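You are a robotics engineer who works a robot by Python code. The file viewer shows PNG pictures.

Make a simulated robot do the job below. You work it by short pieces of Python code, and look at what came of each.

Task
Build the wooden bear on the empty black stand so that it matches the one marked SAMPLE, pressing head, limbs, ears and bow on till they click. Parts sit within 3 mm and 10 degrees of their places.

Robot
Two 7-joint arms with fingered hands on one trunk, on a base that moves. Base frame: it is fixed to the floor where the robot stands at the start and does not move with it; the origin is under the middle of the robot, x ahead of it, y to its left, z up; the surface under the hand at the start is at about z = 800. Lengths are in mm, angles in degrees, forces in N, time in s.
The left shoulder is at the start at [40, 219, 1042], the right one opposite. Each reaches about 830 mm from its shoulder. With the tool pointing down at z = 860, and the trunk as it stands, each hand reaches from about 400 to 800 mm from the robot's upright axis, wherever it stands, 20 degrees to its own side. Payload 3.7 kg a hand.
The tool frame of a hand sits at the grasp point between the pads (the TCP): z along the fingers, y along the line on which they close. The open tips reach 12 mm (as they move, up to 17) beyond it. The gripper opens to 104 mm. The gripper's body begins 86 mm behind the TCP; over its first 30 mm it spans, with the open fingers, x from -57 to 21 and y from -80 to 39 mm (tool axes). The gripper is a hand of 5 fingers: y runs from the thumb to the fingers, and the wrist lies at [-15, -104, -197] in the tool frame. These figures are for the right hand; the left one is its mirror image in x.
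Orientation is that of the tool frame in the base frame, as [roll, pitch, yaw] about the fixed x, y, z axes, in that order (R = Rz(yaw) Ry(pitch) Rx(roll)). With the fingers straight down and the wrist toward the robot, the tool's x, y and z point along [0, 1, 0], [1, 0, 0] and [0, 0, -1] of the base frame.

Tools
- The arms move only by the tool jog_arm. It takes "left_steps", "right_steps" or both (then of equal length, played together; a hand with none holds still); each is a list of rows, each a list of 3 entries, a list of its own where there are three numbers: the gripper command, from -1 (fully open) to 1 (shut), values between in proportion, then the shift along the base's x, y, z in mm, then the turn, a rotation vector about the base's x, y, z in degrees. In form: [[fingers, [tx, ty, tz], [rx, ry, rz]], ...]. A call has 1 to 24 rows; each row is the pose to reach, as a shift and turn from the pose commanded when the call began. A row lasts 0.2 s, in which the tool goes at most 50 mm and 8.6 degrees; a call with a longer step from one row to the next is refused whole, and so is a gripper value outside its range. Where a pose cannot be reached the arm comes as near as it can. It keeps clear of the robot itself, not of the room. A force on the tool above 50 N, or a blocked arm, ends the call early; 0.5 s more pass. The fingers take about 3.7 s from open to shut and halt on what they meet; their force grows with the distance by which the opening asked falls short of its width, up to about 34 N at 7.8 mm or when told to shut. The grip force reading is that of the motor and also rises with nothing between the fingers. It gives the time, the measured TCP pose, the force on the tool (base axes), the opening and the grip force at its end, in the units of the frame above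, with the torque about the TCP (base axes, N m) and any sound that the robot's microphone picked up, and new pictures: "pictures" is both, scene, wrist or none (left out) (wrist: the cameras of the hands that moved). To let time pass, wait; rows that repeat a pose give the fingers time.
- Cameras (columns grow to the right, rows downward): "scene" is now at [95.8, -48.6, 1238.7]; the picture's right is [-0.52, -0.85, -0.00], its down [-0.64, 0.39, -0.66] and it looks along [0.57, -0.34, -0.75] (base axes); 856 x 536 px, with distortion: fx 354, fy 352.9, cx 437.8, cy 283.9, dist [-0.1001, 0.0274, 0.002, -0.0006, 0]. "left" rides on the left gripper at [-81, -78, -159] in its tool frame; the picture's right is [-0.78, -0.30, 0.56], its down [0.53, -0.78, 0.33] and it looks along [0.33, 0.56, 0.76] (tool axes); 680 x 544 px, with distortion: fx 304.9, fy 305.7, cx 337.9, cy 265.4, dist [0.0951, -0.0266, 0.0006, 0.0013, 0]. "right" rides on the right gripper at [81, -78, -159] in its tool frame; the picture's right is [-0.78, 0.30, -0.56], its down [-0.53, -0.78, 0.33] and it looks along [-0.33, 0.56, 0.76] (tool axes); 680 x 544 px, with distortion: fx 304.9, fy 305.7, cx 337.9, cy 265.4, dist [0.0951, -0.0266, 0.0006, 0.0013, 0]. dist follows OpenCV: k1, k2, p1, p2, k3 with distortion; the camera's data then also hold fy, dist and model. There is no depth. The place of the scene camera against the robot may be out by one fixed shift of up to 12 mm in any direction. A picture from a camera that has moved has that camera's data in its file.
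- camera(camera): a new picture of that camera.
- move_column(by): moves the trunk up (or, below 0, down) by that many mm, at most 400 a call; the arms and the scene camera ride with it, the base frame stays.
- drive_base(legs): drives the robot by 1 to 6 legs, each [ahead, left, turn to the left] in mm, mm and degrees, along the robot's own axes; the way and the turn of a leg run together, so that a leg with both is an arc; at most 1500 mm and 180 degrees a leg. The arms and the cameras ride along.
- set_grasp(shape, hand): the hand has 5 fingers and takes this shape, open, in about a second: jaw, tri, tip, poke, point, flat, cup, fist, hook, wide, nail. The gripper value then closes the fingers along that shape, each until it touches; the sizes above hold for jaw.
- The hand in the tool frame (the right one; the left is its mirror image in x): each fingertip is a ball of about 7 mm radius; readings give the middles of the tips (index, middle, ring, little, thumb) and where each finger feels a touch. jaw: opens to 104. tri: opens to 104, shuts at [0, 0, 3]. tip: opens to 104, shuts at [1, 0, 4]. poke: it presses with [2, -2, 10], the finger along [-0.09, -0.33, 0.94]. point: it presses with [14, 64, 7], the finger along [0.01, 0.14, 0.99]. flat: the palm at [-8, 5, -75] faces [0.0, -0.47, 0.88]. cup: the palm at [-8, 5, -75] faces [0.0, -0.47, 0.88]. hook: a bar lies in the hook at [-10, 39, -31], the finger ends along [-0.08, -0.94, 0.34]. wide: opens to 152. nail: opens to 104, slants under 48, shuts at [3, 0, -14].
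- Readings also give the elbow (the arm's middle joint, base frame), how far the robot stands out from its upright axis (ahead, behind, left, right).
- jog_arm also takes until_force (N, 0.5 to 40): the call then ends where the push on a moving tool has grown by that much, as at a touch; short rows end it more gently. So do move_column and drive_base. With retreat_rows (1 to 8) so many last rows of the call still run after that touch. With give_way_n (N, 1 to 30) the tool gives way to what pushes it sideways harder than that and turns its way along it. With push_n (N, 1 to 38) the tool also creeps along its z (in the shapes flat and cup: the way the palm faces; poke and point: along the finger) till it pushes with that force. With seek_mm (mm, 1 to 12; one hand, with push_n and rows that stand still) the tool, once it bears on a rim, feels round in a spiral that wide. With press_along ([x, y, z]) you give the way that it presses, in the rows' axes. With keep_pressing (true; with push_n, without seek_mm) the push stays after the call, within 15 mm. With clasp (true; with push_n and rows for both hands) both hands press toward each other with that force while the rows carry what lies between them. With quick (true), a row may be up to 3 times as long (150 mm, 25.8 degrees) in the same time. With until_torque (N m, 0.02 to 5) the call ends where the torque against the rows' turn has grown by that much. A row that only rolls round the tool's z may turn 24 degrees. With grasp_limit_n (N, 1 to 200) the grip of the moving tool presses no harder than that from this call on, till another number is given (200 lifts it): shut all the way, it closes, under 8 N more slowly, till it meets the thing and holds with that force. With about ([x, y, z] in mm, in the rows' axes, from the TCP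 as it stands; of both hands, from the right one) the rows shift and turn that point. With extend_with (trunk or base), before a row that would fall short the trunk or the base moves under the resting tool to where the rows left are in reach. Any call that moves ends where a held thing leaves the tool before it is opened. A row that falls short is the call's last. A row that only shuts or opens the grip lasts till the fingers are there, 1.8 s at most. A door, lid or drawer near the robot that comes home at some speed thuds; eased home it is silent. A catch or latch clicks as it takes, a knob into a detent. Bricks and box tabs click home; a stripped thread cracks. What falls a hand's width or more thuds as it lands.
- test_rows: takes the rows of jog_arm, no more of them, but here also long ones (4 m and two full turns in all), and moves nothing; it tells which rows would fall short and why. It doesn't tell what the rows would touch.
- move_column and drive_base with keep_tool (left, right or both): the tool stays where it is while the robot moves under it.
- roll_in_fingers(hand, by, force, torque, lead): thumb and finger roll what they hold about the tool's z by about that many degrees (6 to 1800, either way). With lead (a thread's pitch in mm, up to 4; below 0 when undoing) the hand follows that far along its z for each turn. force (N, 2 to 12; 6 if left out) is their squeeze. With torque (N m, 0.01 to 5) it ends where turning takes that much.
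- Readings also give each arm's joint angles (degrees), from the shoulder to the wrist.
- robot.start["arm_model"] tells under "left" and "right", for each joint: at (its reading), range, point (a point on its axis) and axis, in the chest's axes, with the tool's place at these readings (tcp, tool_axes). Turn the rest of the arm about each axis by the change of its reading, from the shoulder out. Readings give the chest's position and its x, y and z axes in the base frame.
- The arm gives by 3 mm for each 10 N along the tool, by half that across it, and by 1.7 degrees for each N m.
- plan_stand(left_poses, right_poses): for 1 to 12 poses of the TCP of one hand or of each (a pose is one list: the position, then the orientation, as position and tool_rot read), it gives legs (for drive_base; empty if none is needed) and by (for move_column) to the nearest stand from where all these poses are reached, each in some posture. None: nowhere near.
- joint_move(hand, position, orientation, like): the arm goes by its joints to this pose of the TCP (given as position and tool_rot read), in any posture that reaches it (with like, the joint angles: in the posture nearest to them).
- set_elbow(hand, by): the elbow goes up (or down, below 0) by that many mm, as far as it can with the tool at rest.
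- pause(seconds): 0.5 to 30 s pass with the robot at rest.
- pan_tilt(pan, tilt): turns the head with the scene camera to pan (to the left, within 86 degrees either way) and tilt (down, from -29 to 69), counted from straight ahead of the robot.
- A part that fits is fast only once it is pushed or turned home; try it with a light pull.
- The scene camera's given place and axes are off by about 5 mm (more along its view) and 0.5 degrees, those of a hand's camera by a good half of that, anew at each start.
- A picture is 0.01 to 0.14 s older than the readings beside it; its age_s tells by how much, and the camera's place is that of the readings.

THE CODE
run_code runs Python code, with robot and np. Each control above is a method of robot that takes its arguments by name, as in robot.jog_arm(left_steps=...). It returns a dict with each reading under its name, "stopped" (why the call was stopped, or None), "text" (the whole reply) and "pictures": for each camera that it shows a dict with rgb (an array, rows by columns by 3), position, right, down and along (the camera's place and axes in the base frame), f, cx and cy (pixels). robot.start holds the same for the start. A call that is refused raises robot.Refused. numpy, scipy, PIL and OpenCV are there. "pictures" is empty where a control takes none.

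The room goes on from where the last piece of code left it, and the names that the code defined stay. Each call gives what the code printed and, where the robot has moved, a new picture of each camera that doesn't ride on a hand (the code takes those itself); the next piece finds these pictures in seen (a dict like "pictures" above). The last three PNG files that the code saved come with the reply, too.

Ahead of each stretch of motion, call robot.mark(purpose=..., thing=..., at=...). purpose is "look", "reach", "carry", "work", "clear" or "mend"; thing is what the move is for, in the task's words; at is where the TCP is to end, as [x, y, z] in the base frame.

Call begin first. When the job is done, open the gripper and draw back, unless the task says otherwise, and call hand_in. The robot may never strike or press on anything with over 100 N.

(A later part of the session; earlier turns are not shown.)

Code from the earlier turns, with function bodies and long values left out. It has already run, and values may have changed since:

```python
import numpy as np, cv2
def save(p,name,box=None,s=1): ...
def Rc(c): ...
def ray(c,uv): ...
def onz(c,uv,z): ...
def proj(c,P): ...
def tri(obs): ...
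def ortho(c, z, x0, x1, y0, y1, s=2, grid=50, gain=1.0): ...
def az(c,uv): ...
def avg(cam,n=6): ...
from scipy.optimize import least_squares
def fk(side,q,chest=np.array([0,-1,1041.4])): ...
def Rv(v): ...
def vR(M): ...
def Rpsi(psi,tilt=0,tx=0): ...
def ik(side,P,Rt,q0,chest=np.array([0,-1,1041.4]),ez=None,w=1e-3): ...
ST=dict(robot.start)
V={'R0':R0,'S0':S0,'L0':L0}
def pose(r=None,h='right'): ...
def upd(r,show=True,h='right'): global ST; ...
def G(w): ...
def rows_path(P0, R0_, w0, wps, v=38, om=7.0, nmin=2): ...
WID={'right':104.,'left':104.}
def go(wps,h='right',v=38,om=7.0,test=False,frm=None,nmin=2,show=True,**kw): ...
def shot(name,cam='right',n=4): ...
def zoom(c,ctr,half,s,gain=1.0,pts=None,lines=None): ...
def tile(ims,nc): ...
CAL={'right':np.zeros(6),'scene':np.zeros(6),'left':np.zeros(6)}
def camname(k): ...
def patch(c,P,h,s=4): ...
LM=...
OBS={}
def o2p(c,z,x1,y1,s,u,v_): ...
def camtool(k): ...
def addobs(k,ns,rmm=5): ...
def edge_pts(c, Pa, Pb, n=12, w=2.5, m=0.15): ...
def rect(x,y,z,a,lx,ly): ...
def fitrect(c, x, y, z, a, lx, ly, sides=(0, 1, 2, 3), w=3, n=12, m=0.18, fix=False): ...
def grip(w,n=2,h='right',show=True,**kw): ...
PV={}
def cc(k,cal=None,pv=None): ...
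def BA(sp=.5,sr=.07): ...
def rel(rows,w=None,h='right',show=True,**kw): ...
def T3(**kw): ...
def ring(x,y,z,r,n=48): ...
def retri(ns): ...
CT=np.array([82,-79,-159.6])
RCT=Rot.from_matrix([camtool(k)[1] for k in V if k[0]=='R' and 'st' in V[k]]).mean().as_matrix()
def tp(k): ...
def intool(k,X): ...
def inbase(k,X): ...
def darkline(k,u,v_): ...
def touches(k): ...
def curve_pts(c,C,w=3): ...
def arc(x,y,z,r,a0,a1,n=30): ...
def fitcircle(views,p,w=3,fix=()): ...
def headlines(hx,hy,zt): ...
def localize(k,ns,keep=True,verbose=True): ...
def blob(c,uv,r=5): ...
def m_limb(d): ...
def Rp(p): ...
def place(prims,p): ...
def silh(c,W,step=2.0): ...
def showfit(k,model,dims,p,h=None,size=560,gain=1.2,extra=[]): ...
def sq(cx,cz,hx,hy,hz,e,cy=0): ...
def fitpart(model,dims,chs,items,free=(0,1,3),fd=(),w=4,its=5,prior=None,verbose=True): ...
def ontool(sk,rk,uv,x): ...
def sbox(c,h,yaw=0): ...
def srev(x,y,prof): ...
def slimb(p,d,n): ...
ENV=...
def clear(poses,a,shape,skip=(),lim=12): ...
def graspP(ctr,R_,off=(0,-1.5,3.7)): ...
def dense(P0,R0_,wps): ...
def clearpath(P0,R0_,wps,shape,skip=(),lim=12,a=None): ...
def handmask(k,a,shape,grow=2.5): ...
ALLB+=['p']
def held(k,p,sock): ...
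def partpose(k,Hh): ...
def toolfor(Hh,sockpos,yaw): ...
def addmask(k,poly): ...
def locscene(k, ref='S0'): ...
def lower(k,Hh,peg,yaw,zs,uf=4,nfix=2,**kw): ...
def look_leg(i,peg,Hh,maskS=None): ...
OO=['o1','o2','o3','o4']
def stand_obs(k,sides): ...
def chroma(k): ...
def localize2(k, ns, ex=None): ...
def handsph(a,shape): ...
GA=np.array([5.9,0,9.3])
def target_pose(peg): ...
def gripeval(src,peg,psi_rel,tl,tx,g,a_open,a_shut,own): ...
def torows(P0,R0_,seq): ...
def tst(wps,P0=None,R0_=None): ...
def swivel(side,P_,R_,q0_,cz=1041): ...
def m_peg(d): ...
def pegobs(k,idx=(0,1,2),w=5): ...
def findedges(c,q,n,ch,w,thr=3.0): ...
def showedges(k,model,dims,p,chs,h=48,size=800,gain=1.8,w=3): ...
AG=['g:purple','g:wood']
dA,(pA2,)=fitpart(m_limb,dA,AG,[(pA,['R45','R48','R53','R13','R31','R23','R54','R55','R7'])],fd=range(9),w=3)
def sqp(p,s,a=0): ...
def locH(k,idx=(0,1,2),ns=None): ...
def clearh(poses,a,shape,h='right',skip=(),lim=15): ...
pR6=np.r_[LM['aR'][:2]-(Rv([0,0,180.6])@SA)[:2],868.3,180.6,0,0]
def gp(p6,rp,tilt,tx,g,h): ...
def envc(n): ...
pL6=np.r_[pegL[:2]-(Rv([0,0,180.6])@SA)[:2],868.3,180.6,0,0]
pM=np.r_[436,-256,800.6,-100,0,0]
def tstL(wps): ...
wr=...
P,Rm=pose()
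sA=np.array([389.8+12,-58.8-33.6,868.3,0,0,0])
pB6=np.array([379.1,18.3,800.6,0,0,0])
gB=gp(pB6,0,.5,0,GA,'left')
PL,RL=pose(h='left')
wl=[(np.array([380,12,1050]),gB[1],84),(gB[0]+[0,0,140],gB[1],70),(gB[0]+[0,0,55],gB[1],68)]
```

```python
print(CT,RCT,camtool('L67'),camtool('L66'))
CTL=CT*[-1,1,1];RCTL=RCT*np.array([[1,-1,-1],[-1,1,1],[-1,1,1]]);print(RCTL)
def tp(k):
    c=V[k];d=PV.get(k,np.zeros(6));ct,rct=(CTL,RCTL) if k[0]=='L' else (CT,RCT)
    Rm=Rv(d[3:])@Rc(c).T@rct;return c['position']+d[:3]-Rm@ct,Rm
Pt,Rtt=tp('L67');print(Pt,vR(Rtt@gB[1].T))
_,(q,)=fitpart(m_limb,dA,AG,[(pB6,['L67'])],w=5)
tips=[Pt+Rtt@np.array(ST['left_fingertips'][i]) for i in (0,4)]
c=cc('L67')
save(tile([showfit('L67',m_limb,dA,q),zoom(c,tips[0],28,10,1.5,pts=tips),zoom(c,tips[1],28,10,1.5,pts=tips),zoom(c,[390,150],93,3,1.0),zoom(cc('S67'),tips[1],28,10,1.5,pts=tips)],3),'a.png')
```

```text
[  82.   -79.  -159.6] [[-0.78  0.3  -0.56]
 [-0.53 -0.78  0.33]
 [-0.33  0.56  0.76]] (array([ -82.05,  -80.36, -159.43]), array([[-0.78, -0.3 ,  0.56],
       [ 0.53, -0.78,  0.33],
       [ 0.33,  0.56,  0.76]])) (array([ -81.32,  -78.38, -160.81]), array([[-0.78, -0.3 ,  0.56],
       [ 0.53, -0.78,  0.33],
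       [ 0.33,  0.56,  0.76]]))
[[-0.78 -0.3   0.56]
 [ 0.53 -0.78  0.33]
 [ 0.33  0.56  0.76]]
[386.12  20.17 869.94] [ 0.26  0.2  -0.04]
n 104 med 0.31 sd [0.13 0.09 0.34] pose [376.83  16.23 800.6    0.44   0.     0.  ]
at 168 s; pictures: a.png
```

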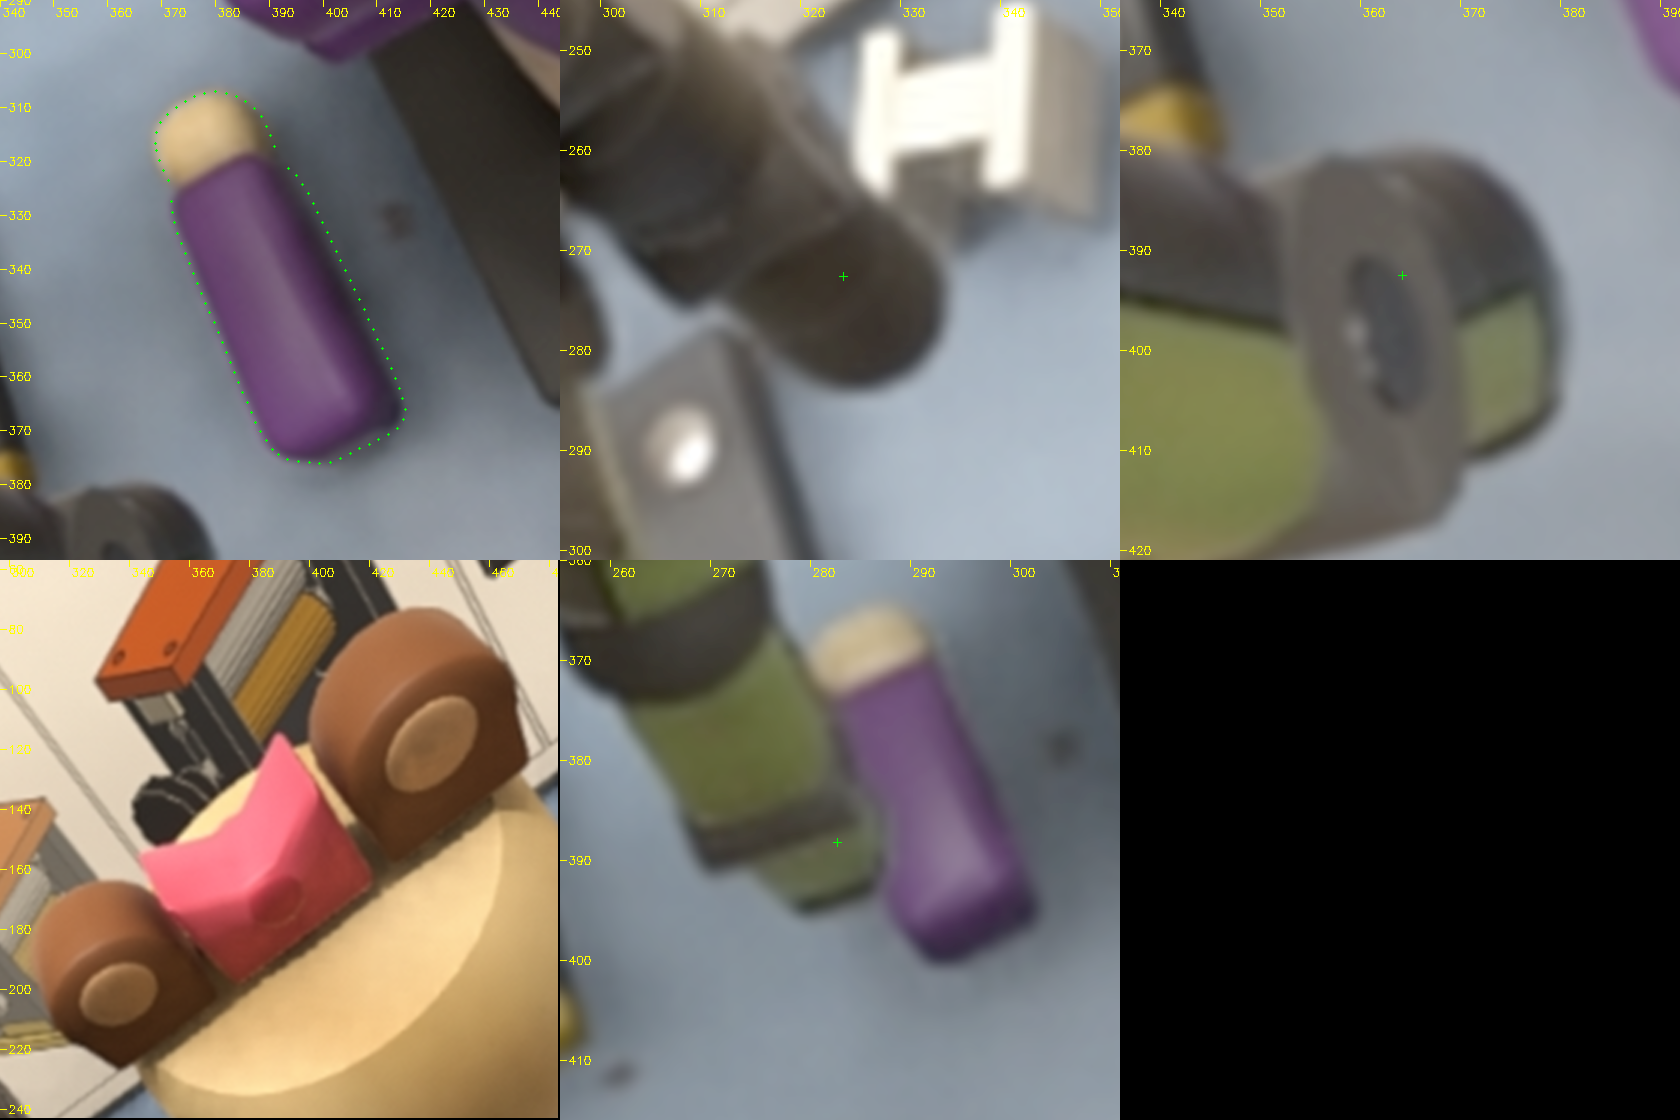

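```python
obL={n:uv for (k,n),uv in OBS.items() if k=='L66'}
def f(x):
    cal=dict(CAL);cal['left']=x;c=cc('L67',cal);c2=cc('L66',cal,np.zeros(6))
    return np.r_[(proj(c,tips[0])-[325.4,274.8])/.8,(proj(c,tips[1])-[366.0,393.3])/1.5,np.concatenate([(proj(c2,LM[n])-uv)/1.0 for n,uv in obL.items()]),x/[1.8,1.8,2.5,.3,.3,.3]]
s=least_squares(f,CAL['left']);print(s.x,s.fun[:4]);CAL['left']=s.x
_,(q,)=fitpart(m_limb,dA,AG,[(pB6,['L67'])],w=5)
g=gp(q,0,.5,0,GA,'left');PL,RL=pose(h='left');d=g[0]+[0,0,19]-Pt;print(d)
r=go([(PL+d*[1,1,.5],g[1]@Rtt.T@RL,66),(PL+d,g[1]@Rtt.T@RL,64)],h='left',v=15)
shot('L68','left');Pt,Rtt=tp('L68');_,(q,)=fitpart(m_limb,dA,AG,[(q,['L68'])],w=5);g=gp(q,0,.5,0,GA,'left');print(g[0]-Pt,vR(g[1]@Rtt.T))
save(tile([showfit('L68',m_limb,dA,q,size=544),V['L68']['rgb']],2),'a.png')
```

```text
[-0.35 -2.5  -0.95  0.23 -0.14 -0.24] [-0.19 -1.06 -0.33  0.27]
n 104 med 0.33 sd [0.11 0.09 0.32] pose [377.62  16.69 800.6    0.26   0.     0.  ]
[ -0.6   -2.87 -37.33]
t: 169.3
left_position: [385.7, 15.5, 835.1]
left_tool_rot: [179.9, -0.2, 90.3]
left_wrist_force: [-0.4, 0.2, 0.1]
left_wrist_torque: [0.0, -0.01, 0.0]
left_finger_gap: 65.8
left_gripper_force: 0.1
left_shape: tip
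left_fingertips: [[0.7, 38.5, 4.2], [9.2, -4.3, -46.6], [24.3, -6.7, -56.0], [36.0, -8.1, -61.6], [-0.2, -40.3, 2.9]]
left_joint angles: [108.0, 18.8, -108.3, 128.1, 60.6, -83.3, 114.3]
left_elbow: [331.9, 304.9, 1130.4]
left joints allow a turn about the tool's z of: [70.0, -80.0]
stands out: [496.0, 408.0, 371.0, 577.0]
chest position: [1.6, -1.3, 1040.0]
--
n 109 med 0.37 sd [0.1  0.09 0.28] pose [380.31  18.13 800.6   -0.17   0.     0.  ]
[  1.72   0.87 -20.52] [ 0.18  0.05 -0.4 ]
at 169 s; pictures: scene, a.png
```

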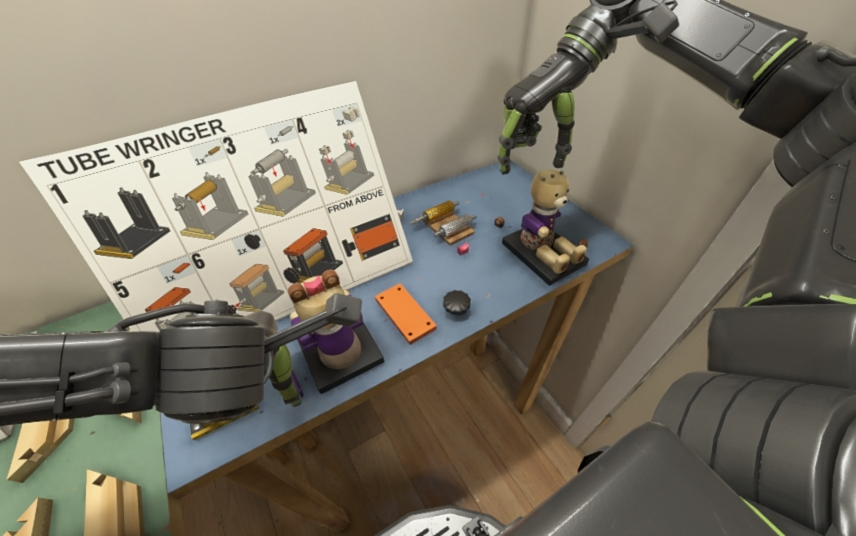

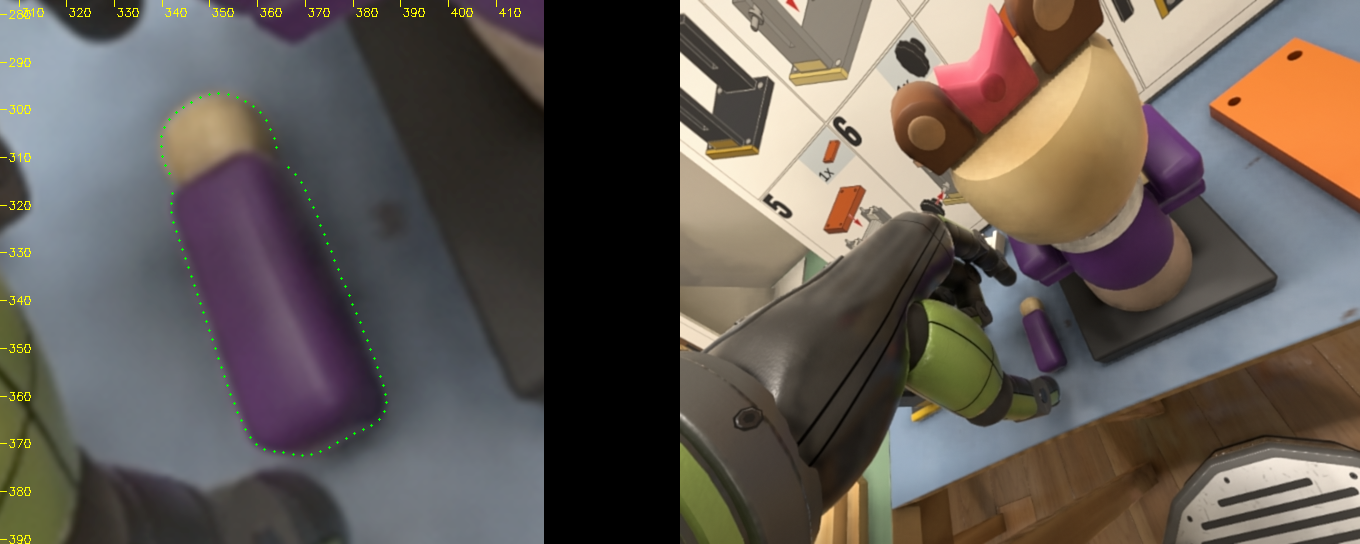

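```python
d=g[0]-Pt+[-.4,-.2,.8]
r=rel([[d[0]*min(1,2*f),d[1]*min(1,2*f),d[2]*f] for f in (.25,.5,.72,.9,1)],h='left',until_force=3)
shot('L69','left');Pt,Rtt=tp('L69');_,(q,)=fitpart(m_limb,dA,AG,[(q,['L69'])],w=5);g=gp(q,0,.5,0,GA,'left');print(g[0]-Pt,vR(g[1]@Rtt.T))
fitpart(m_limb,dA,AG,[(q,['L67','L68','L69'])],free=(0,1,2,3),w=5)
tips=[Pt+Rtt@np.array(ST['left_fingertips'][i]) for i in (0,4)];print(tips)
save(tile([showfit('L69',m_limb,dA,q,size=544,h=75,extra=tips),V['L69']['rgb']],2),'a.png')
```

```text
t: 170.6
left_position: [386.5, 17.9, 813.9]
left_tool_rot: [179.9, -0.2, 90.3]
left_wrist_force: [-1.2, 0.3, -0.4]
left_wrist_torque: [-0.02, 0.01, 0.03]
left_finger_gap: 65.8
left_gripper_force: 0.0
left_shape: tip
left_fingertips: [[0.7, 38.5, 4.2], [9.2, -4.3, -46.6], [24.3, -6.7, -56.0], [36.0, -8.1, -61.6], [-0.2, -40.3, 2.9]]
left_joint angles: [106.1, 18.0, -111.1, 127.8, 57.0, -82.3, 116.1]
left_elbow: [336.3, 299.3, 1121.9]
left joints allow a turn about the tool's z of: [60.0, -70.0]
stands out: [496.0, 407.0, 369.0, 577.0]
chest position: [1.7, -1.2, 1041.3]
--
n 117 med 0.26 sd [0.1  0.08 0.26] pose [379.41  16.1  800.6   -0.31   0.     0.  ]
[ 1.04 -0.04 -0.32] [ 0.3   0.1  -0.45]
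n 291 med 0.47 sd [0.21 0.21 0.44 0.25] pose [381.66  18.69 796.08   0.33   0.     0.  ]
[array([424.77,  17.47, 809.8 ]), array([345.97,  16.37, 810.96])]
at 171 s; pictures: scene, a.png
```

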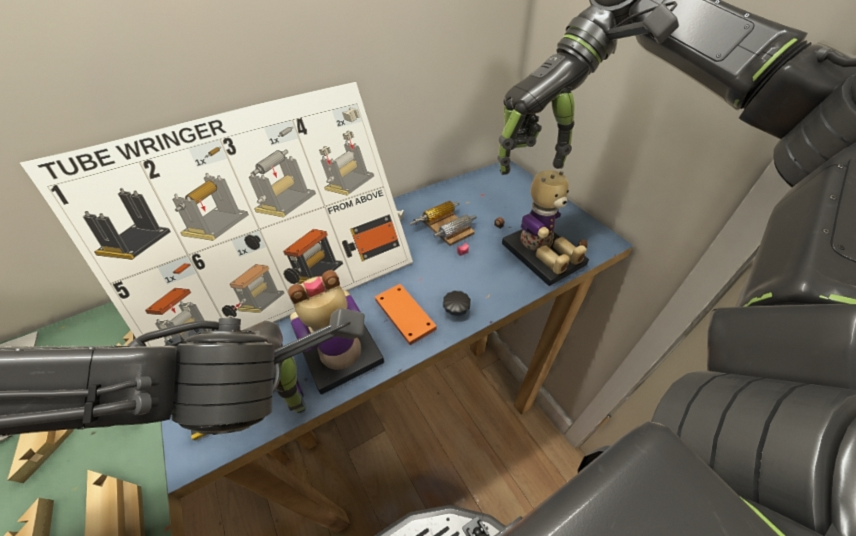

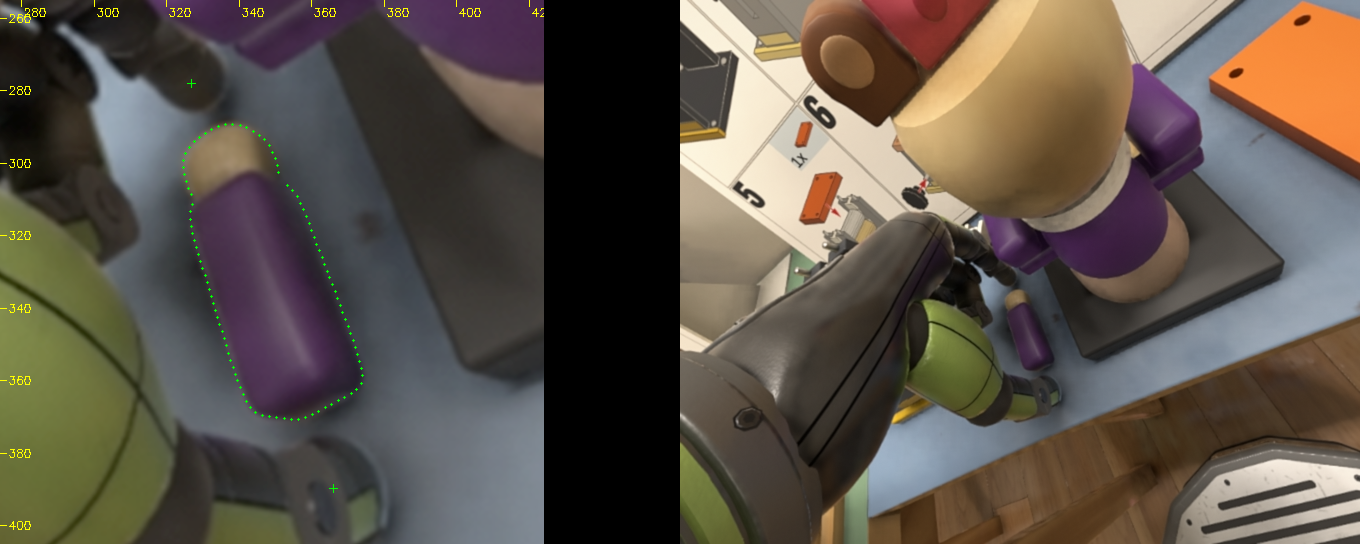

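```python
r=grip(30,n=2,h='left',grasp_limit_n=15)
shot('L70','left');Pt,Rtt=tp('L70');_,(q,)=fitpart(m_limb,dA,AG,[(q,['L70'])],w=5)
HB=held('L70',q,[0,0,0]);print(HB)
save(tile([showfit('L70',m_limb,dA,q,size=544),V['L70']['rgb']],2),'a.png')
PL,RL=pose(h='left');tg,Rt=toolfor(HB,[436,-256,800.6+8],-100)
wl=[(PL+[0,1,60],RL,30),(PL+[0,3,150],RL,30),(np.array([400,-30,1010]),Rv([0,0,-25])@RL,30),(np.array([420,-160,1005]),Rv([0,0,-70])@RL,30),(tg+[0,5,100],Rt,30),(tg,Rt,30)]
print(clearh([(a,b) for a,b,w in dense(PL,RL,wl)],30,'tip','left',skip=('armB','armB_end'),lim=35))
go(wl,h='left',test=True);print(tg)
# distance between the two hands
N,S=handsph(30,'tip');SL=S.copy();SL[:,0]*=-1;P,Rm=pose();XR=handsph(41,'tip')[1];XRb=XR[:,:3]@Rm.T+P
print(min((np.linalg.norm((SL[:,:3]@b.T+a)[:,None]-XRb[None],axis=2)-SL[:,3:]-XR[:,3]).min() for a,b,w in dense(PL,RL,wl)))
```

```text
t: 172.1
left_position: [386.5, 17.9, 814.0]
left_tool_rot: [179.9, -0.2, 90.3]
left_wrist_force: [-0.8, 0.4, -1.0]
left_mean force: [-0.05, -0.1, 0.0]
left_wrist_torque: [-0.03, -0.01, 0.01]
left_finger_gap: 45.2
left_gripper_force: 14.3
left_shape: tip
left_fingertips: [[-0.2, 28.7, 4.1], [9.4, -4.2, -55.1], [24.9, -6.6, -63.0], [36.4, -7.6, -67.9], [1.0, -32.2, 3.8]]
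left_touch: [[0.2, 25.2, 2.8], -, -, -, [0.7, -26.7, 2.9]]
left_joint angles: [106.1, 18.1, -111.1, 127.8, 57.0, -82.3, 116.1]
left_elbow: [336.3, 299.3, 1121.9]
left joints allow a turn about the tool's z of: [60.0, -70.0]
stands out: [496.0, 407.0, 369.0, 577.0]
chest position: [1.6, -1.2, 1041.1]
--
n 105 med 0.34 sd [0.12 0.09 0.29] pose [379.18  16.62 800.6   -0.42   0.     0.  ]
{'t': array([-0.1 , -7.15, 13.34]), 'R': array([[-0.01,  1.  ,  0.  ],
       [ 1.  ,  0.01,  0.  ],
       [ 0.  ,  0.  , -1.  ]]), 's': array([-0.1 , -7.15, 13.34])}
{'table': ('thumb', 5.4), 'sstand': ('index', 17.1), 'sample': ('palm', 24.1), 'sarms': ('index', 12.6), 'sears': ('palm', 25.1), 'slegs': ('index', 27.3), 'wr1': ('little', 13.6), 'blk': ('index', 33.6)}
22 rows; every row is in reach
left fingertips at the last pose, as now bent (base frame): [[430.0, -291.0, 817.0], [444.0, -260.0, 876.0], [460.0, -260.0, 884.0], [471.0, -261.0, 889.0], [440.0, -231.0, 818.0]]
[ 434.89 -263.04  821.96]
36.743341125232725
at 172 s; pictures: scene, a.png
```

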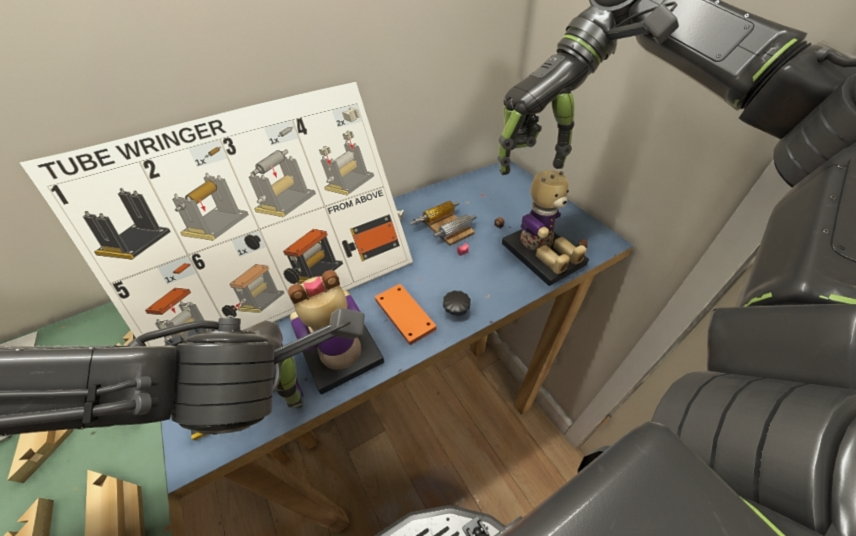

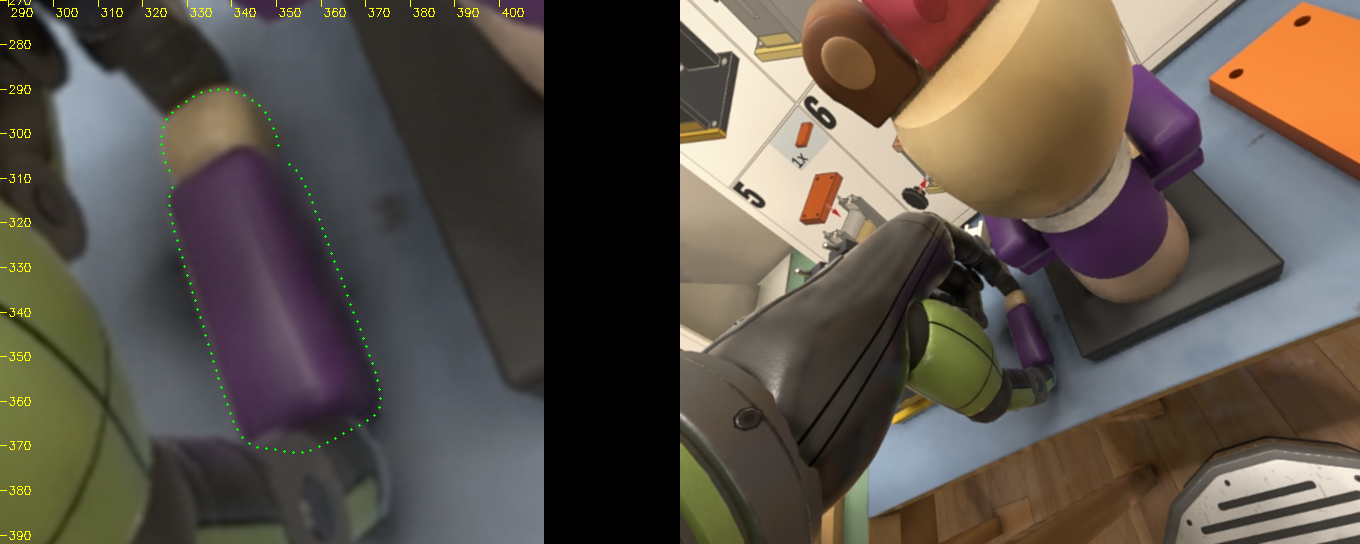

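```python
ENV.pop('armB',None);ENV.pop('armB_end',None)
robot.mark(purpose='carry',thing='right arm of the bear',at=(tg-[0,0,8]).round().tolist())
r=go(wl[:-2]+[(tg+[0,3,70],Rt,30)],h='left')
qL=ST['left_joint angles'];ch=np.array(ST['chest position'])
print([p.round() for p in fk('left',qL,ch)[2]])
q2,e=ik('left',tg-[0,0,8],Rt,qL,ch);pts=fk('left',q2,ch)[2];print(q2.round(),[p.round() for p in pts])
X=np.array([pts[3]*(1-t)+pts[5]*t for t in np.linspace(0,1,30)]);print(ENV['sears'](X).min())
shot('L71','left');shot('R71');save(tile([showfit('L71',m_limb,dA,partpose('L71',HB),size=544),V['R71']['rgb']],2),'a.png')
```

```text
t: 176.6
left_position: [435.2, -258.8, 890.8]
left_tool_rot: [-180.0, -0.4, -9.6]
left_wrist_force: [-0.2, 0.0, 1.1]
left_wrist_torque: [0.05, -0.02, 0.0]
left_finger_gap: 44.7
left_gripper_force: 14.9
left_shape: tip
left_fingertips: [[-0.2, 28.7, 4.1], [9.1, -3.0, -59.0], [25.2, -3.3, -66.5], [36.8, -5.3, -70.9], [1.0, -32.2, 3.8]]
left_touch: [[-0.2, 25.0, 3.9], -, -, -, [0.3, -27.1, 3.0]]
left_joint angles: [94.5, -16.5, -86.0, 51.6, 111.8, -63.0, -35.3]
left_elbow: [334.9, 109.4, 1062.2]
left joints allow a turn about the tool's z of: [10.0, -70.0]
stands out: [517.0, 408.0, 283.0, 578.0]
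chest position: [1.7, -2.9, 1039.2]
--
[array([  42.,  150., 1040.]), array([  42.,  218., 1039.]), array([ 133.,  191., 1047.]), array([ 339.,  109., 1064.]), array([ 392.,   30., 1073.]), array([ 465., -154., 1090.]), array([ 460., -187., 1046.])]
[ 85. -18. -88.  50. 106. -59. -38.] [array([  42.,  150., 1040.]), array([  42.,  218., 1039.]), array([ 132.,  189., 1031.]), array([ 336.,  101., 1014.]), array([ 390.,   22., 1012.]), array([ 466., -162., 1011.]), array([ 461., -195.,  967.])]
47.99151472882085
at 177 s; pictures: scene, a.png
```

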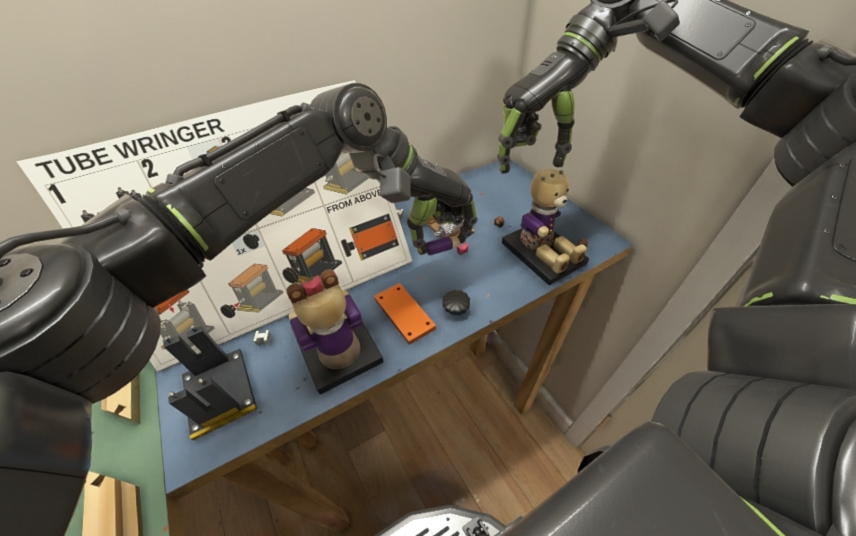

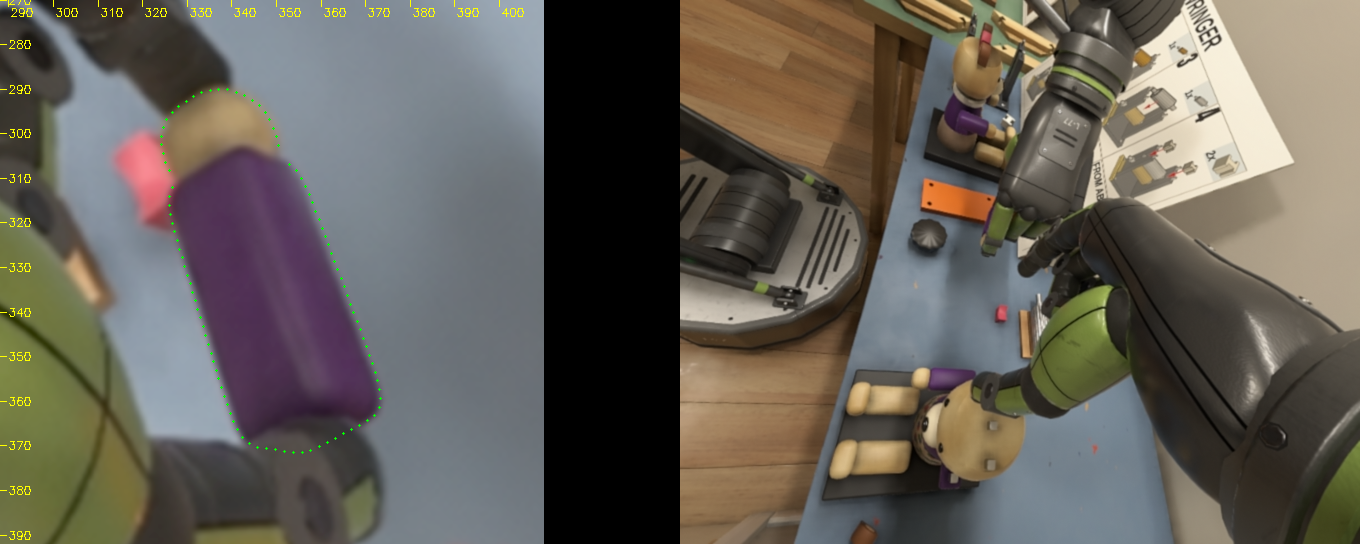

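```python
r=upd(robot.set_elbow(hand='left',by=100),True,'left')
def fore():
    qL=ST['left_joint angles'];ch=np.array(ST['chest position'])
    q2,e=ik('left',tg-[0,0,8],Rt,qL,ch);pts=fk('left',q2,ch)[2];print(q2.round(),pts[3].round())
    X=np.array([pts[3]*(1-t)+pts[5]*t for t in np.linspace(0,1,30)]);return ENV['sears'](X).min()
m=fore();print(m)
if m>80:
    r=go([(tg+[0,0,10],Rt,30)],h='left',v=20);print(fore())
```

```text
t: 178.2
left_position: [435.6, -259.3, 892.1]
left_tool_rot: [179.6, -0.2, -9.4]
left_wrist_force: [-0.6, -0.3, 0.0]
left_wrist_torque: [-0.03, 0.01, -0.01]
left_finger_gap: 44.7
left_gripper_force: 15.0
left_shape: tip
left_fingertips: [[-0.2, 28.7, 4.1], [9.1, -3.0, -59.0], [25.2, -3.3, -66.5], [36.8, -5.3, -70.9], [1.0, -32.2, 3.8]]
left_touch: [[-0.5, 25.1, 4.0], -, -, -, [0.6, -27.1, 3.0]]
left_joint angles: [112.8, -20.8, -120.7, 51.3, 161.8, -49.4, -52.8]
left_elbow: [313.0, 93.1, 1145.0]
left hand out of reach, approached as far as the arm can: row 1
stands out: [522.0, 408.0, 286.0, 578.0]
chest position: [1.6, -3.7, 1040.2]
--
[ 102.  -22. -120.   50.  151.  -45.  -52.] [ 326.   84. 1089.]
74.41050636212876
at 178 s; pictures: scene
```

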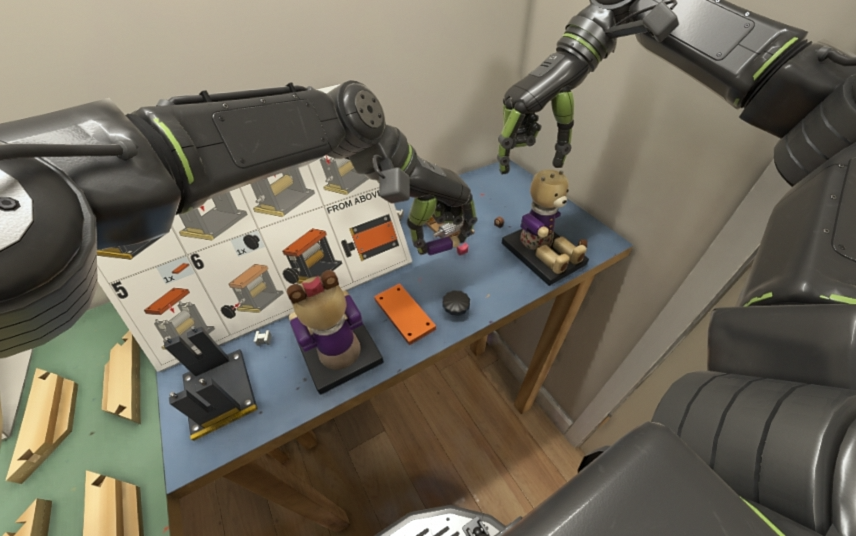

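```python
r=go([(tg+[0,0,12],Rt,30)],h='left',v=20,show=False);m=fore();print(m,r['left_position'],r['left_elbow'])
if m>62:
    z=r['left_position'][2]
    r=rel([[0,0,zz-z] for zz in (829,824,820,817.5,816,814.5,813,811.5,810)],h='left',until_force=2.5)
shot('L72','left');shot('R72');save(tile([showfit('L72',m_limb,dA,partpose('L72',HB),size=544),V['R72']['rgb']],2),'a.png')
```

```text
[ 100.  -21. -116.   50.  144.  -46.  -49.] [ 329.   88. 1080.]
72.54433829258363 [433.3, -262.5, 833.7] [327.0, 92.7, 1096.3]
t: 181.7
left_position: [435.4, -264.3, 813.4]
left_tool_rot: [-179.9, -0.1, -9.4]
left_wrist_force: [-0.6, -0.6, 1.3]
left_wrist_torque: [-0.01, -0.02, 0.02]
left_finger_gap: 44.7
left_gripper_force: 14.5
left_shape: tip
left_fingertips: [[-0.2, 28.7, 4.1], [9.1, -3.0, -59.0], [25.2, -3.3, -66.5], [36.8, -5.3, -70.9], [1.0, -32.2, 3.8]]
left_touch: [[1.2, 24.5, 4.1], -, -, -, [0.6, -27.1, 3.6]]
left_joint angles: [95.3, -19.2, -107.0, 49.7, 131.2, -49.5, -44.2]
left_elbow: [329.8, 95.2, 1062.3]
left joints allow a turn about the tool's z of: [10.0, -30.0]
stands out: [520.0, 408.0, 285.0, 578.0]
chest position: [1.3, -3.0, 1039.9]
stopped in row 9 (left hand): the force on the tool changed by as much as was asked; the commanded pose now lies on the row's line, as far along as the tool got
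--
STOPPED stopped in row 9 (left hand): the force on the tool changed by as much as was asked; the commanded pose now lies on the row's line, as far along as the tool got
at 182 s; pictures: scene, a.png
```

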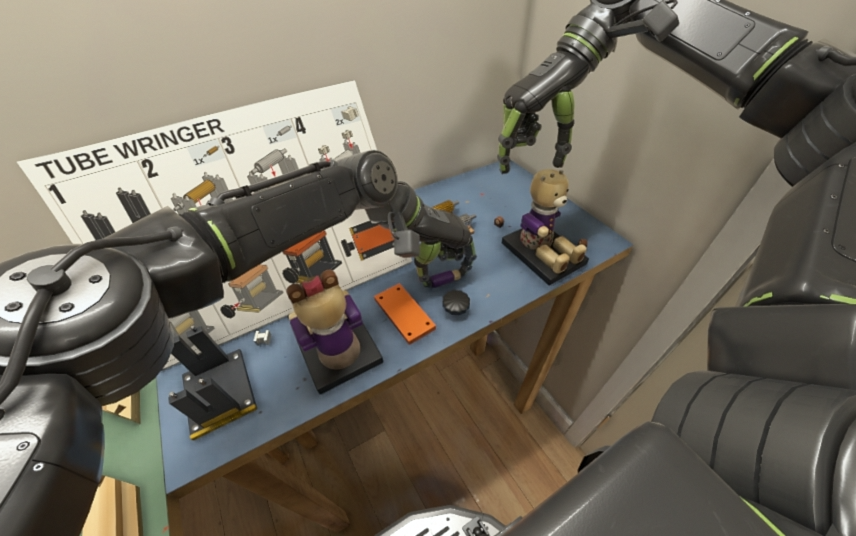

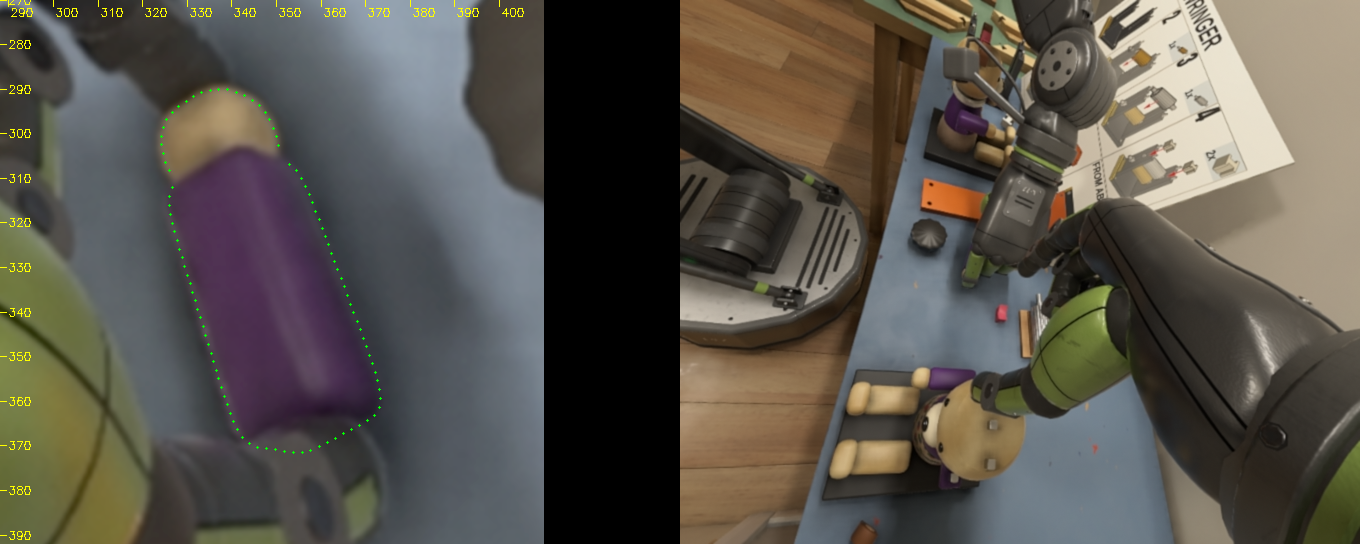

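```python
robot.mark(purpose='clear',thing='right arm of the bear',at=[390,0,1120])
r=grip(64,n=2,h='left',show=False);print(r['left_finger_gap'],r['left_wrist_force'])
PL,RL=pose(h='left')
wl=[(PL+[0,0,50],RL,64),(PL+[-3,10,160],RL,64),(np.array([415,-150,1070]),Rpsi(-85),64),(np.array([390,0,1120]),Rpsi(-55),64)]
go(wl,h='left',test=True)
if r['left_finger_gap']>58: r=go(wl,h='left')
shot('R73');localize('R73',ALLB+OO);shot('S73','scene');locscene('S73');shot('L73','left')
_,(qB,)=fitpart(m_limb,dA,AG,[(pM,['R73','S73'])],w=5)
save(tile([showfit('R73',m_limb,dA,qB,size=544),showfit('S73',m_limb,dA,qB,size=544),V['L73']['rgb']],3),'a.png')
```

```text
64.8 [0.6, 0.3, 0.3]
14 rows; every row is in reach
left fingertips at the last pose, as now bent (base frame): [[412.0, -31.0, 1115.0], [395.0, 9.0, 1166.0], [407.0, 20.0, 1176.0], [416.0, 29.0, 1182.0], [367.0, 34.0, 1116.0]]
t: 187.2
left_position: [389.2, 0.5, 1117.6]
left_tool_rot: [179.8, 0.1, 34.9]
left_wrist_force: [-0.7, -0.1, -0.4]
left_wrist_torque: [0.0, -0.02, 0.01]
left_finger_gap: 64.8
left_gripper_force: 0.0
left_shape: tip
left_fingertips: [[0.0, 39.7, 4.5], [9.6, -4.0, -47.1], [24.6, -7.3, -56.4], [36.2, -9.0, -62.7], [0.1, -39.9, 3.6]]
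left_joint angles: [135.9, 30.7, -94.5, 99.9, 121.3, -65.8, 18.1]
left_elbow: [239.3, 364.9, 1244.6]
left joints allow a turn about the tool's z of: [100.0, -140.0]
stands out: [496.0, 408.0, 426.0, 577.0]
chest position: [0.5, -0.1, 1040.8]
--
R73 pv [ 1.67 -0.18 -0.45 -0.03 -0.05  0.01] {'c': [-0.0, -0.4], 'e': [0.0, 0.2], 'f': [0.2, 0.4], 'j': [0.1, -0.1], 'k': [0.3, 0.3], 'l': [0.0, -0.3], 'o1': [-0.1, -0.1], 'o2': [0.0, 0.3], 'o3': [-0.1, 0.0], 'o4': [-0.1, 0.1]}
n 119 med 0.18 sd [0.13 0.24 0.58] pose [ 434.66 -255.73  800.6   -99.63    0.      0.  ]
at 187 s; pictures: scene
```

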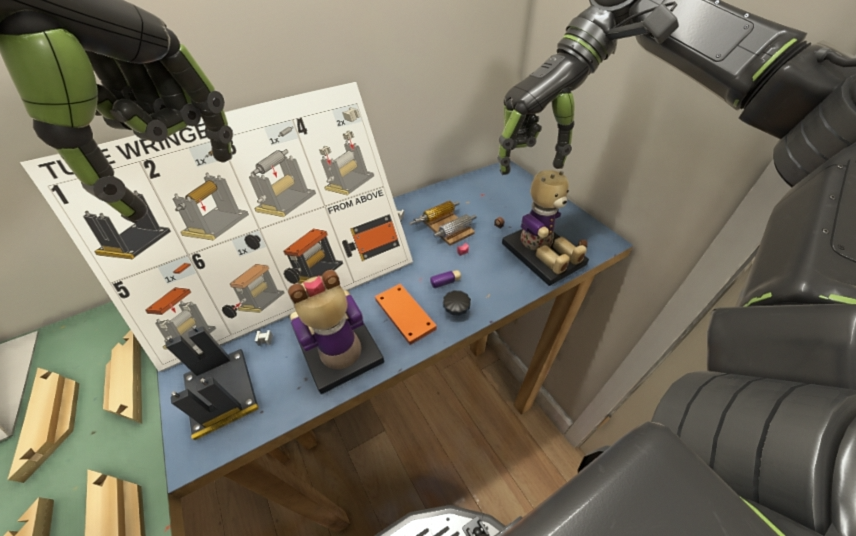

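```python
def armclear(wps,q=None,side='right',P0=None):
    q=np.array(ST[side+'_joint angles']) if q is None else q;ch=np.array(ST['chest position']);P0,R0_=P0 or pose(h=side);worst={}
    for P_,R_,w in dense(P0,R0_,[(a[0],a[1],0) for a in wps])[::2]+[(wps[-1][0],wps[-1][1],0)]:
        q,e=ik(side,P_,R_,q,ch);pts=fk(side,q,ch)[2];t=np.linspace(0,1,20)[:,None];X=pts[3]*(1-t)+pts[5]*t;rad=np.interp(t[:,0],[0,.25,.35,1],[65,60,42,40])
        for n,f in ENV.items():
            d=(f(X)-rad).min()
            if d<45 and d<worst.get(n,(99,))[0]: worst[n]=(round(d,1),P_.round().tolist())
    print('q',q.round(),'elbow',pts[3].round(),worst);return q
gM=gp(qB,180,16,0,GA,'right');gR=gp(pR6,180,16,0,GA,'right')
w1=[(gM[0]+[-3,-25,130],gM[1],68),(gM[0]+[0,0,22],gM[1],64)]
q1=armclear(w1+[gM]);P,Rm=pose();print(clearpath(P,Rm,w1+[gM+(64,)],'tip',lim=25))
w2=[(gM[0]+[0,0,60],gM[1],0),(np.array([410,-290,965]),Rpsi(65,14),0),(np.array([375,-410,1000]),Rpsi(25,8),0),(np.array([385,-497,975]),Rpsi(3,8),0),(gR[0]+[-6,-14,45],Rpsi(.6,13),0),(gR[0]+[0,-10,14],Rpsi(.6,15),0),(gR[0]+[0,0,11],gR[1],0)]
q2=armclear(w2,q1,P0=gM);print(clearpath(*gM,w2,'tip',a=30,lim=25));print(gR[0])
```

```text
q [  92.   60. -101.   86.  132.  -73.  -59.] elbow [ 217. -482. 1045.] {'hpegs': (np.float64(22.8), [436.0, -260.0, 813.0]), 'bear': (np.float64(27.0), [436.0, -260.0, 813.0])}
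{'table': ('thumb', 1.3, [436.0, -260.0, 813.0]), 'rolls': ('little', 17.8, [436.0, -260.0, 813.0]), 'card': ('little', 20.4, [436.0, -260.0, 813.0])}
q [ 85.  99. -80.  99. 107. -59.   1.] elbow [   9. -533. 1049.] {'bear': (np.float64(29.8), [436.0, -260.0, 817.0]), 'hpegs': (np.float64(25.7), [436.0, -260.0, 817.0]), 'wallR': (np.float64(30.1), [404.0, -494.0, 895.0])}
{'table': ('thumb', 5.0, [436.0, -260.0, 817.0]), 'rolls': ('little', 20.1, [436.0, -260.0, 817.0]), 'card': ('little', 22.1, [436.0, -260.0, 817.0]), 'hpegs': ('index', 14.6, [404.0, -484.0, 892.0]), 'bear': ('index', 3.6, [404.0, -484.0, 892.0]), 'wallR': ('wrist', 15.9, [404.0, -496.0, 899.0]), 'ledge': ('index', 14.4, [404.0, -484.0, 892.0]), 'muzzle': ('thumb', 22.4, [404.0, -484.0, 892.0])}
[ 404.42 -484.41  880.99]
at 187 s; pictures: none, as the robot has not moved
```

```python
GA2=np.array([5.9,0,9.8]);gM=gp(qB,180,16,0,GA2,'right')
robot.mark(purpose='reach',thing='right arm of the bear',at=gM[0].round().tolist())
r=go([(gM[0]+[-3,-25,130],gM[1],68),(gM[0]+[0,0,24],gM[1],64)])
shot('R74');localize('R74',ALLB+OO);Pt,Rtt=tp('R74');_,(qB,)=fitpart(m_limb,dA,AG,[(qB,['R74'])],w=5);gM=gp(qB,180,16,0,GA2,'right');print(gM[0]-Pt,vR(gM[1]@Rtt.T));armclear([gM])
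save(tile([showfit('R74',m_limb,dA,qB,size=544),V['R74']['rgb']],2),'a.png')
```

```text
t: 189.3
right_position: [434.5, -259.8, 837.1]
right_tool_rot: [-179.7, -15.9, 170.2]
right_wrist_force: [-0.4, -0.3, -0.4]
right_wrist_torque: [0.0, 0.0, -0.04]
right_finger_gap: 64.3
right_gripper_force: 0.1
right_shape: tip
right_fingertips: [[-0.1, 39.3, 4.0], [-9.0, -3.5, -46.8], [-25.0, -7.3, -54.7], [-37.0, -8.5, -60.9], [-0.2, -38.9, 2.8]]
right_joint angles: [107.0, 58.2, -117.8, 87.2, 140.3, -70.5, -60.8]
right_elbow: [216.1, -479.6, 1086.2]
right joints allow a turn about the tool's z of: [230.0, -110.0]
stands out: [532.0, 408.0, 426.0, 552.0]
chest position: [2.0, -1.2, 1040.4]
--
R74 pv [ 0.35  0.33 -0.64 -0.   -0.01 -0.  ] {'e': [0.1, -0.2], 'o1': [0.0, 0.0], 'o3': [0.0, 0.2], 'o4': [-0.1, 0.1]}
n 94 med 0.21 sd [0.07 0.14 0.27] pose [ 434.76 -255.87  800.6   -99.02    0.      0.  ]
[  0.12  -2.19 -22.61] [0.31 0.05 0.65]
q [ 104.   58. -118.   86.  141.  -69.  -64.] elbow [ 223. -477. 1076.] {'bear': (np.float64(34.3), [436.0, -260.0, 814.0]), 'hpegs': (np.float64(30.5), [436.0, -260.0, 814.0])}
at 189 s; pictures: scene, a.png
```

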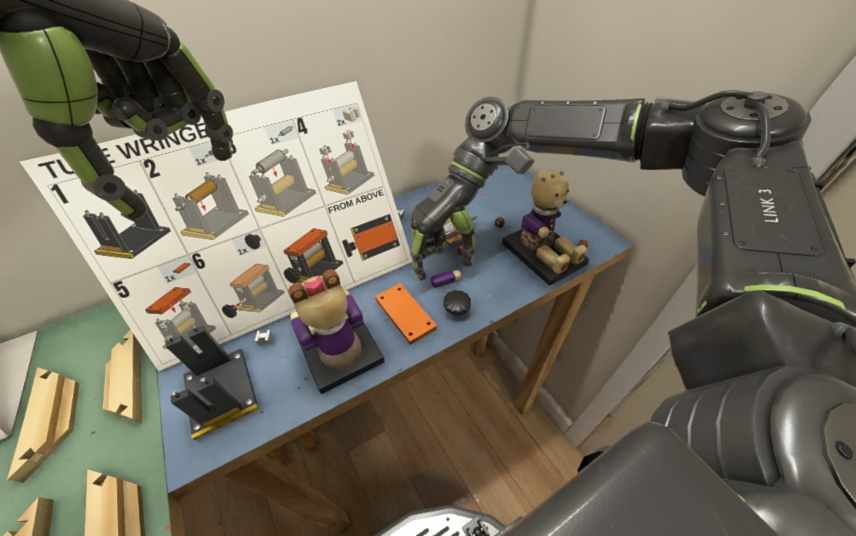

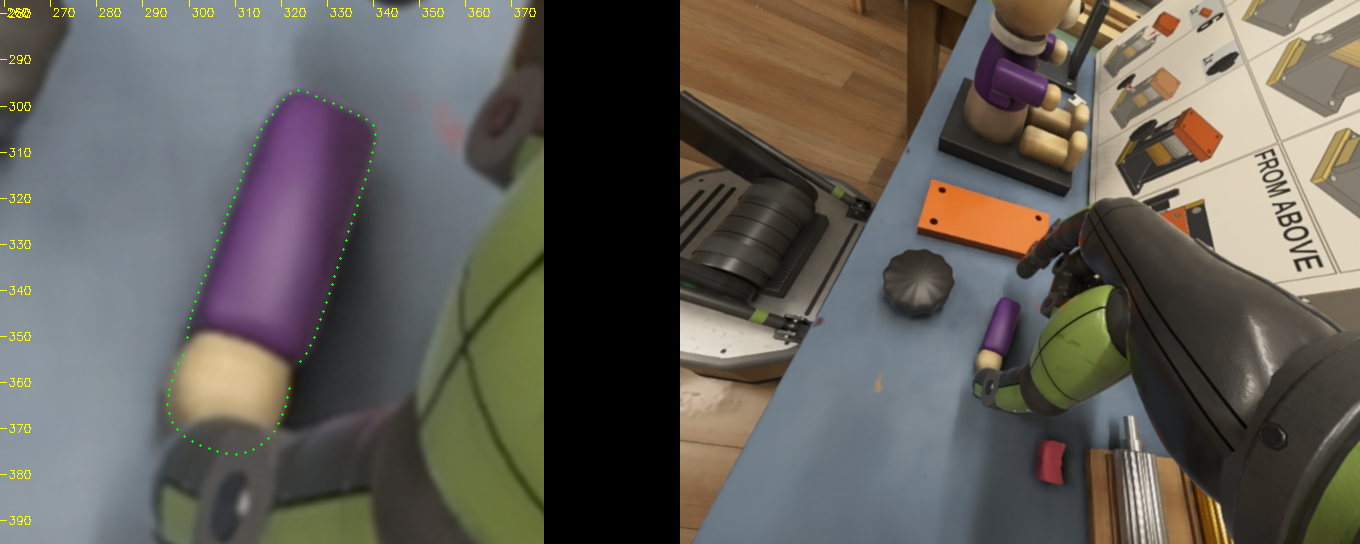

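```python
d=gM[0]-Pt;rv=vR(gM[1]@Rtt.T)
r=rel([[d[0]*min(1,2*f),d[1]*min(1,2*f),d[2]*f]+list(rv*min(1,2*f)) for f in (.25,.5,.72,.9,1)],until_force=3)
shot('R75');localize('R75',ALLB+OO);Pt,Rtt=tp('R75');_,(qB,)=fitpart(m_limb,dA,AG,[(qB,['R75'])],w=5);gM=gp(qB,180,16,0,GA2,'right');print(gM[0]-Pt,vR(gM[1]@Rtt.T))
tips=[Pt+Rtt@np.array(ST['right_fingertips'][i]) for i in (0,4)];print([(t-qB[:3])@Rp(qB) for t in tips])
save(tile([showfit('R75',m_limb,dA,qB,size=544,h=75,extra=tips),V['R75']['rgb']],2),'a.png')
```

```text
t: 190.7
right_position: [434.8, -262.7, 814.3]
right_tool_rot: [179.6, -16.2, 171.1]
right_wrist_force: [0.5, -0.4, -0.4]
right_wrist_torque: [-0.01, 0.03, -0.01]
right_finger_gap: 64.3
right_gripper_force: 0.1
right_shape: tip
right_fingertips: [[-0.1, 39.3, 4.0], [-9.0, -3.5, -46.8], [-25.0, -7.3, -54.7], [-37.0, -8.5, -60.9], [-0.2, -38.9, 2.8]]
right_joint angles: [103.4, 58.0, -117.2, 85.8, 140.4, -69.6, -63.9]
right_elbow: [220.6, -478.1, 1072.8]
right joints allow a turn about the tool's z of: [230.0, -110.0]
stands out: [533.0, 408.0, 426.0, 551.0]
chest position: [2.1, -1.2, 1040.3]
--
R75 pv [ 0.69 -0.79 -0.31 -0.02 -0.01 -0.05] {'e': [-0.1, -0.2], 'o1': [-0.0, -0.1], 'o2': [0.5, 2.1], 'o3': [0.2, -0.1], 'o4': [-0.2, 0.1]}
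n 106 med 0.22 sd [0.07 0.12 0.23] pose [ 434.94 -255.72  800.6   -98.94    0.      0.  ]
[-0.14  1.14 -0.97] [-0.36 -0.08  0.03]
[array([-34.32,   0.92,  10.53]), array([43.89,  1.31, 11.18])]
at 191 s; pictures: scene, a.png
```

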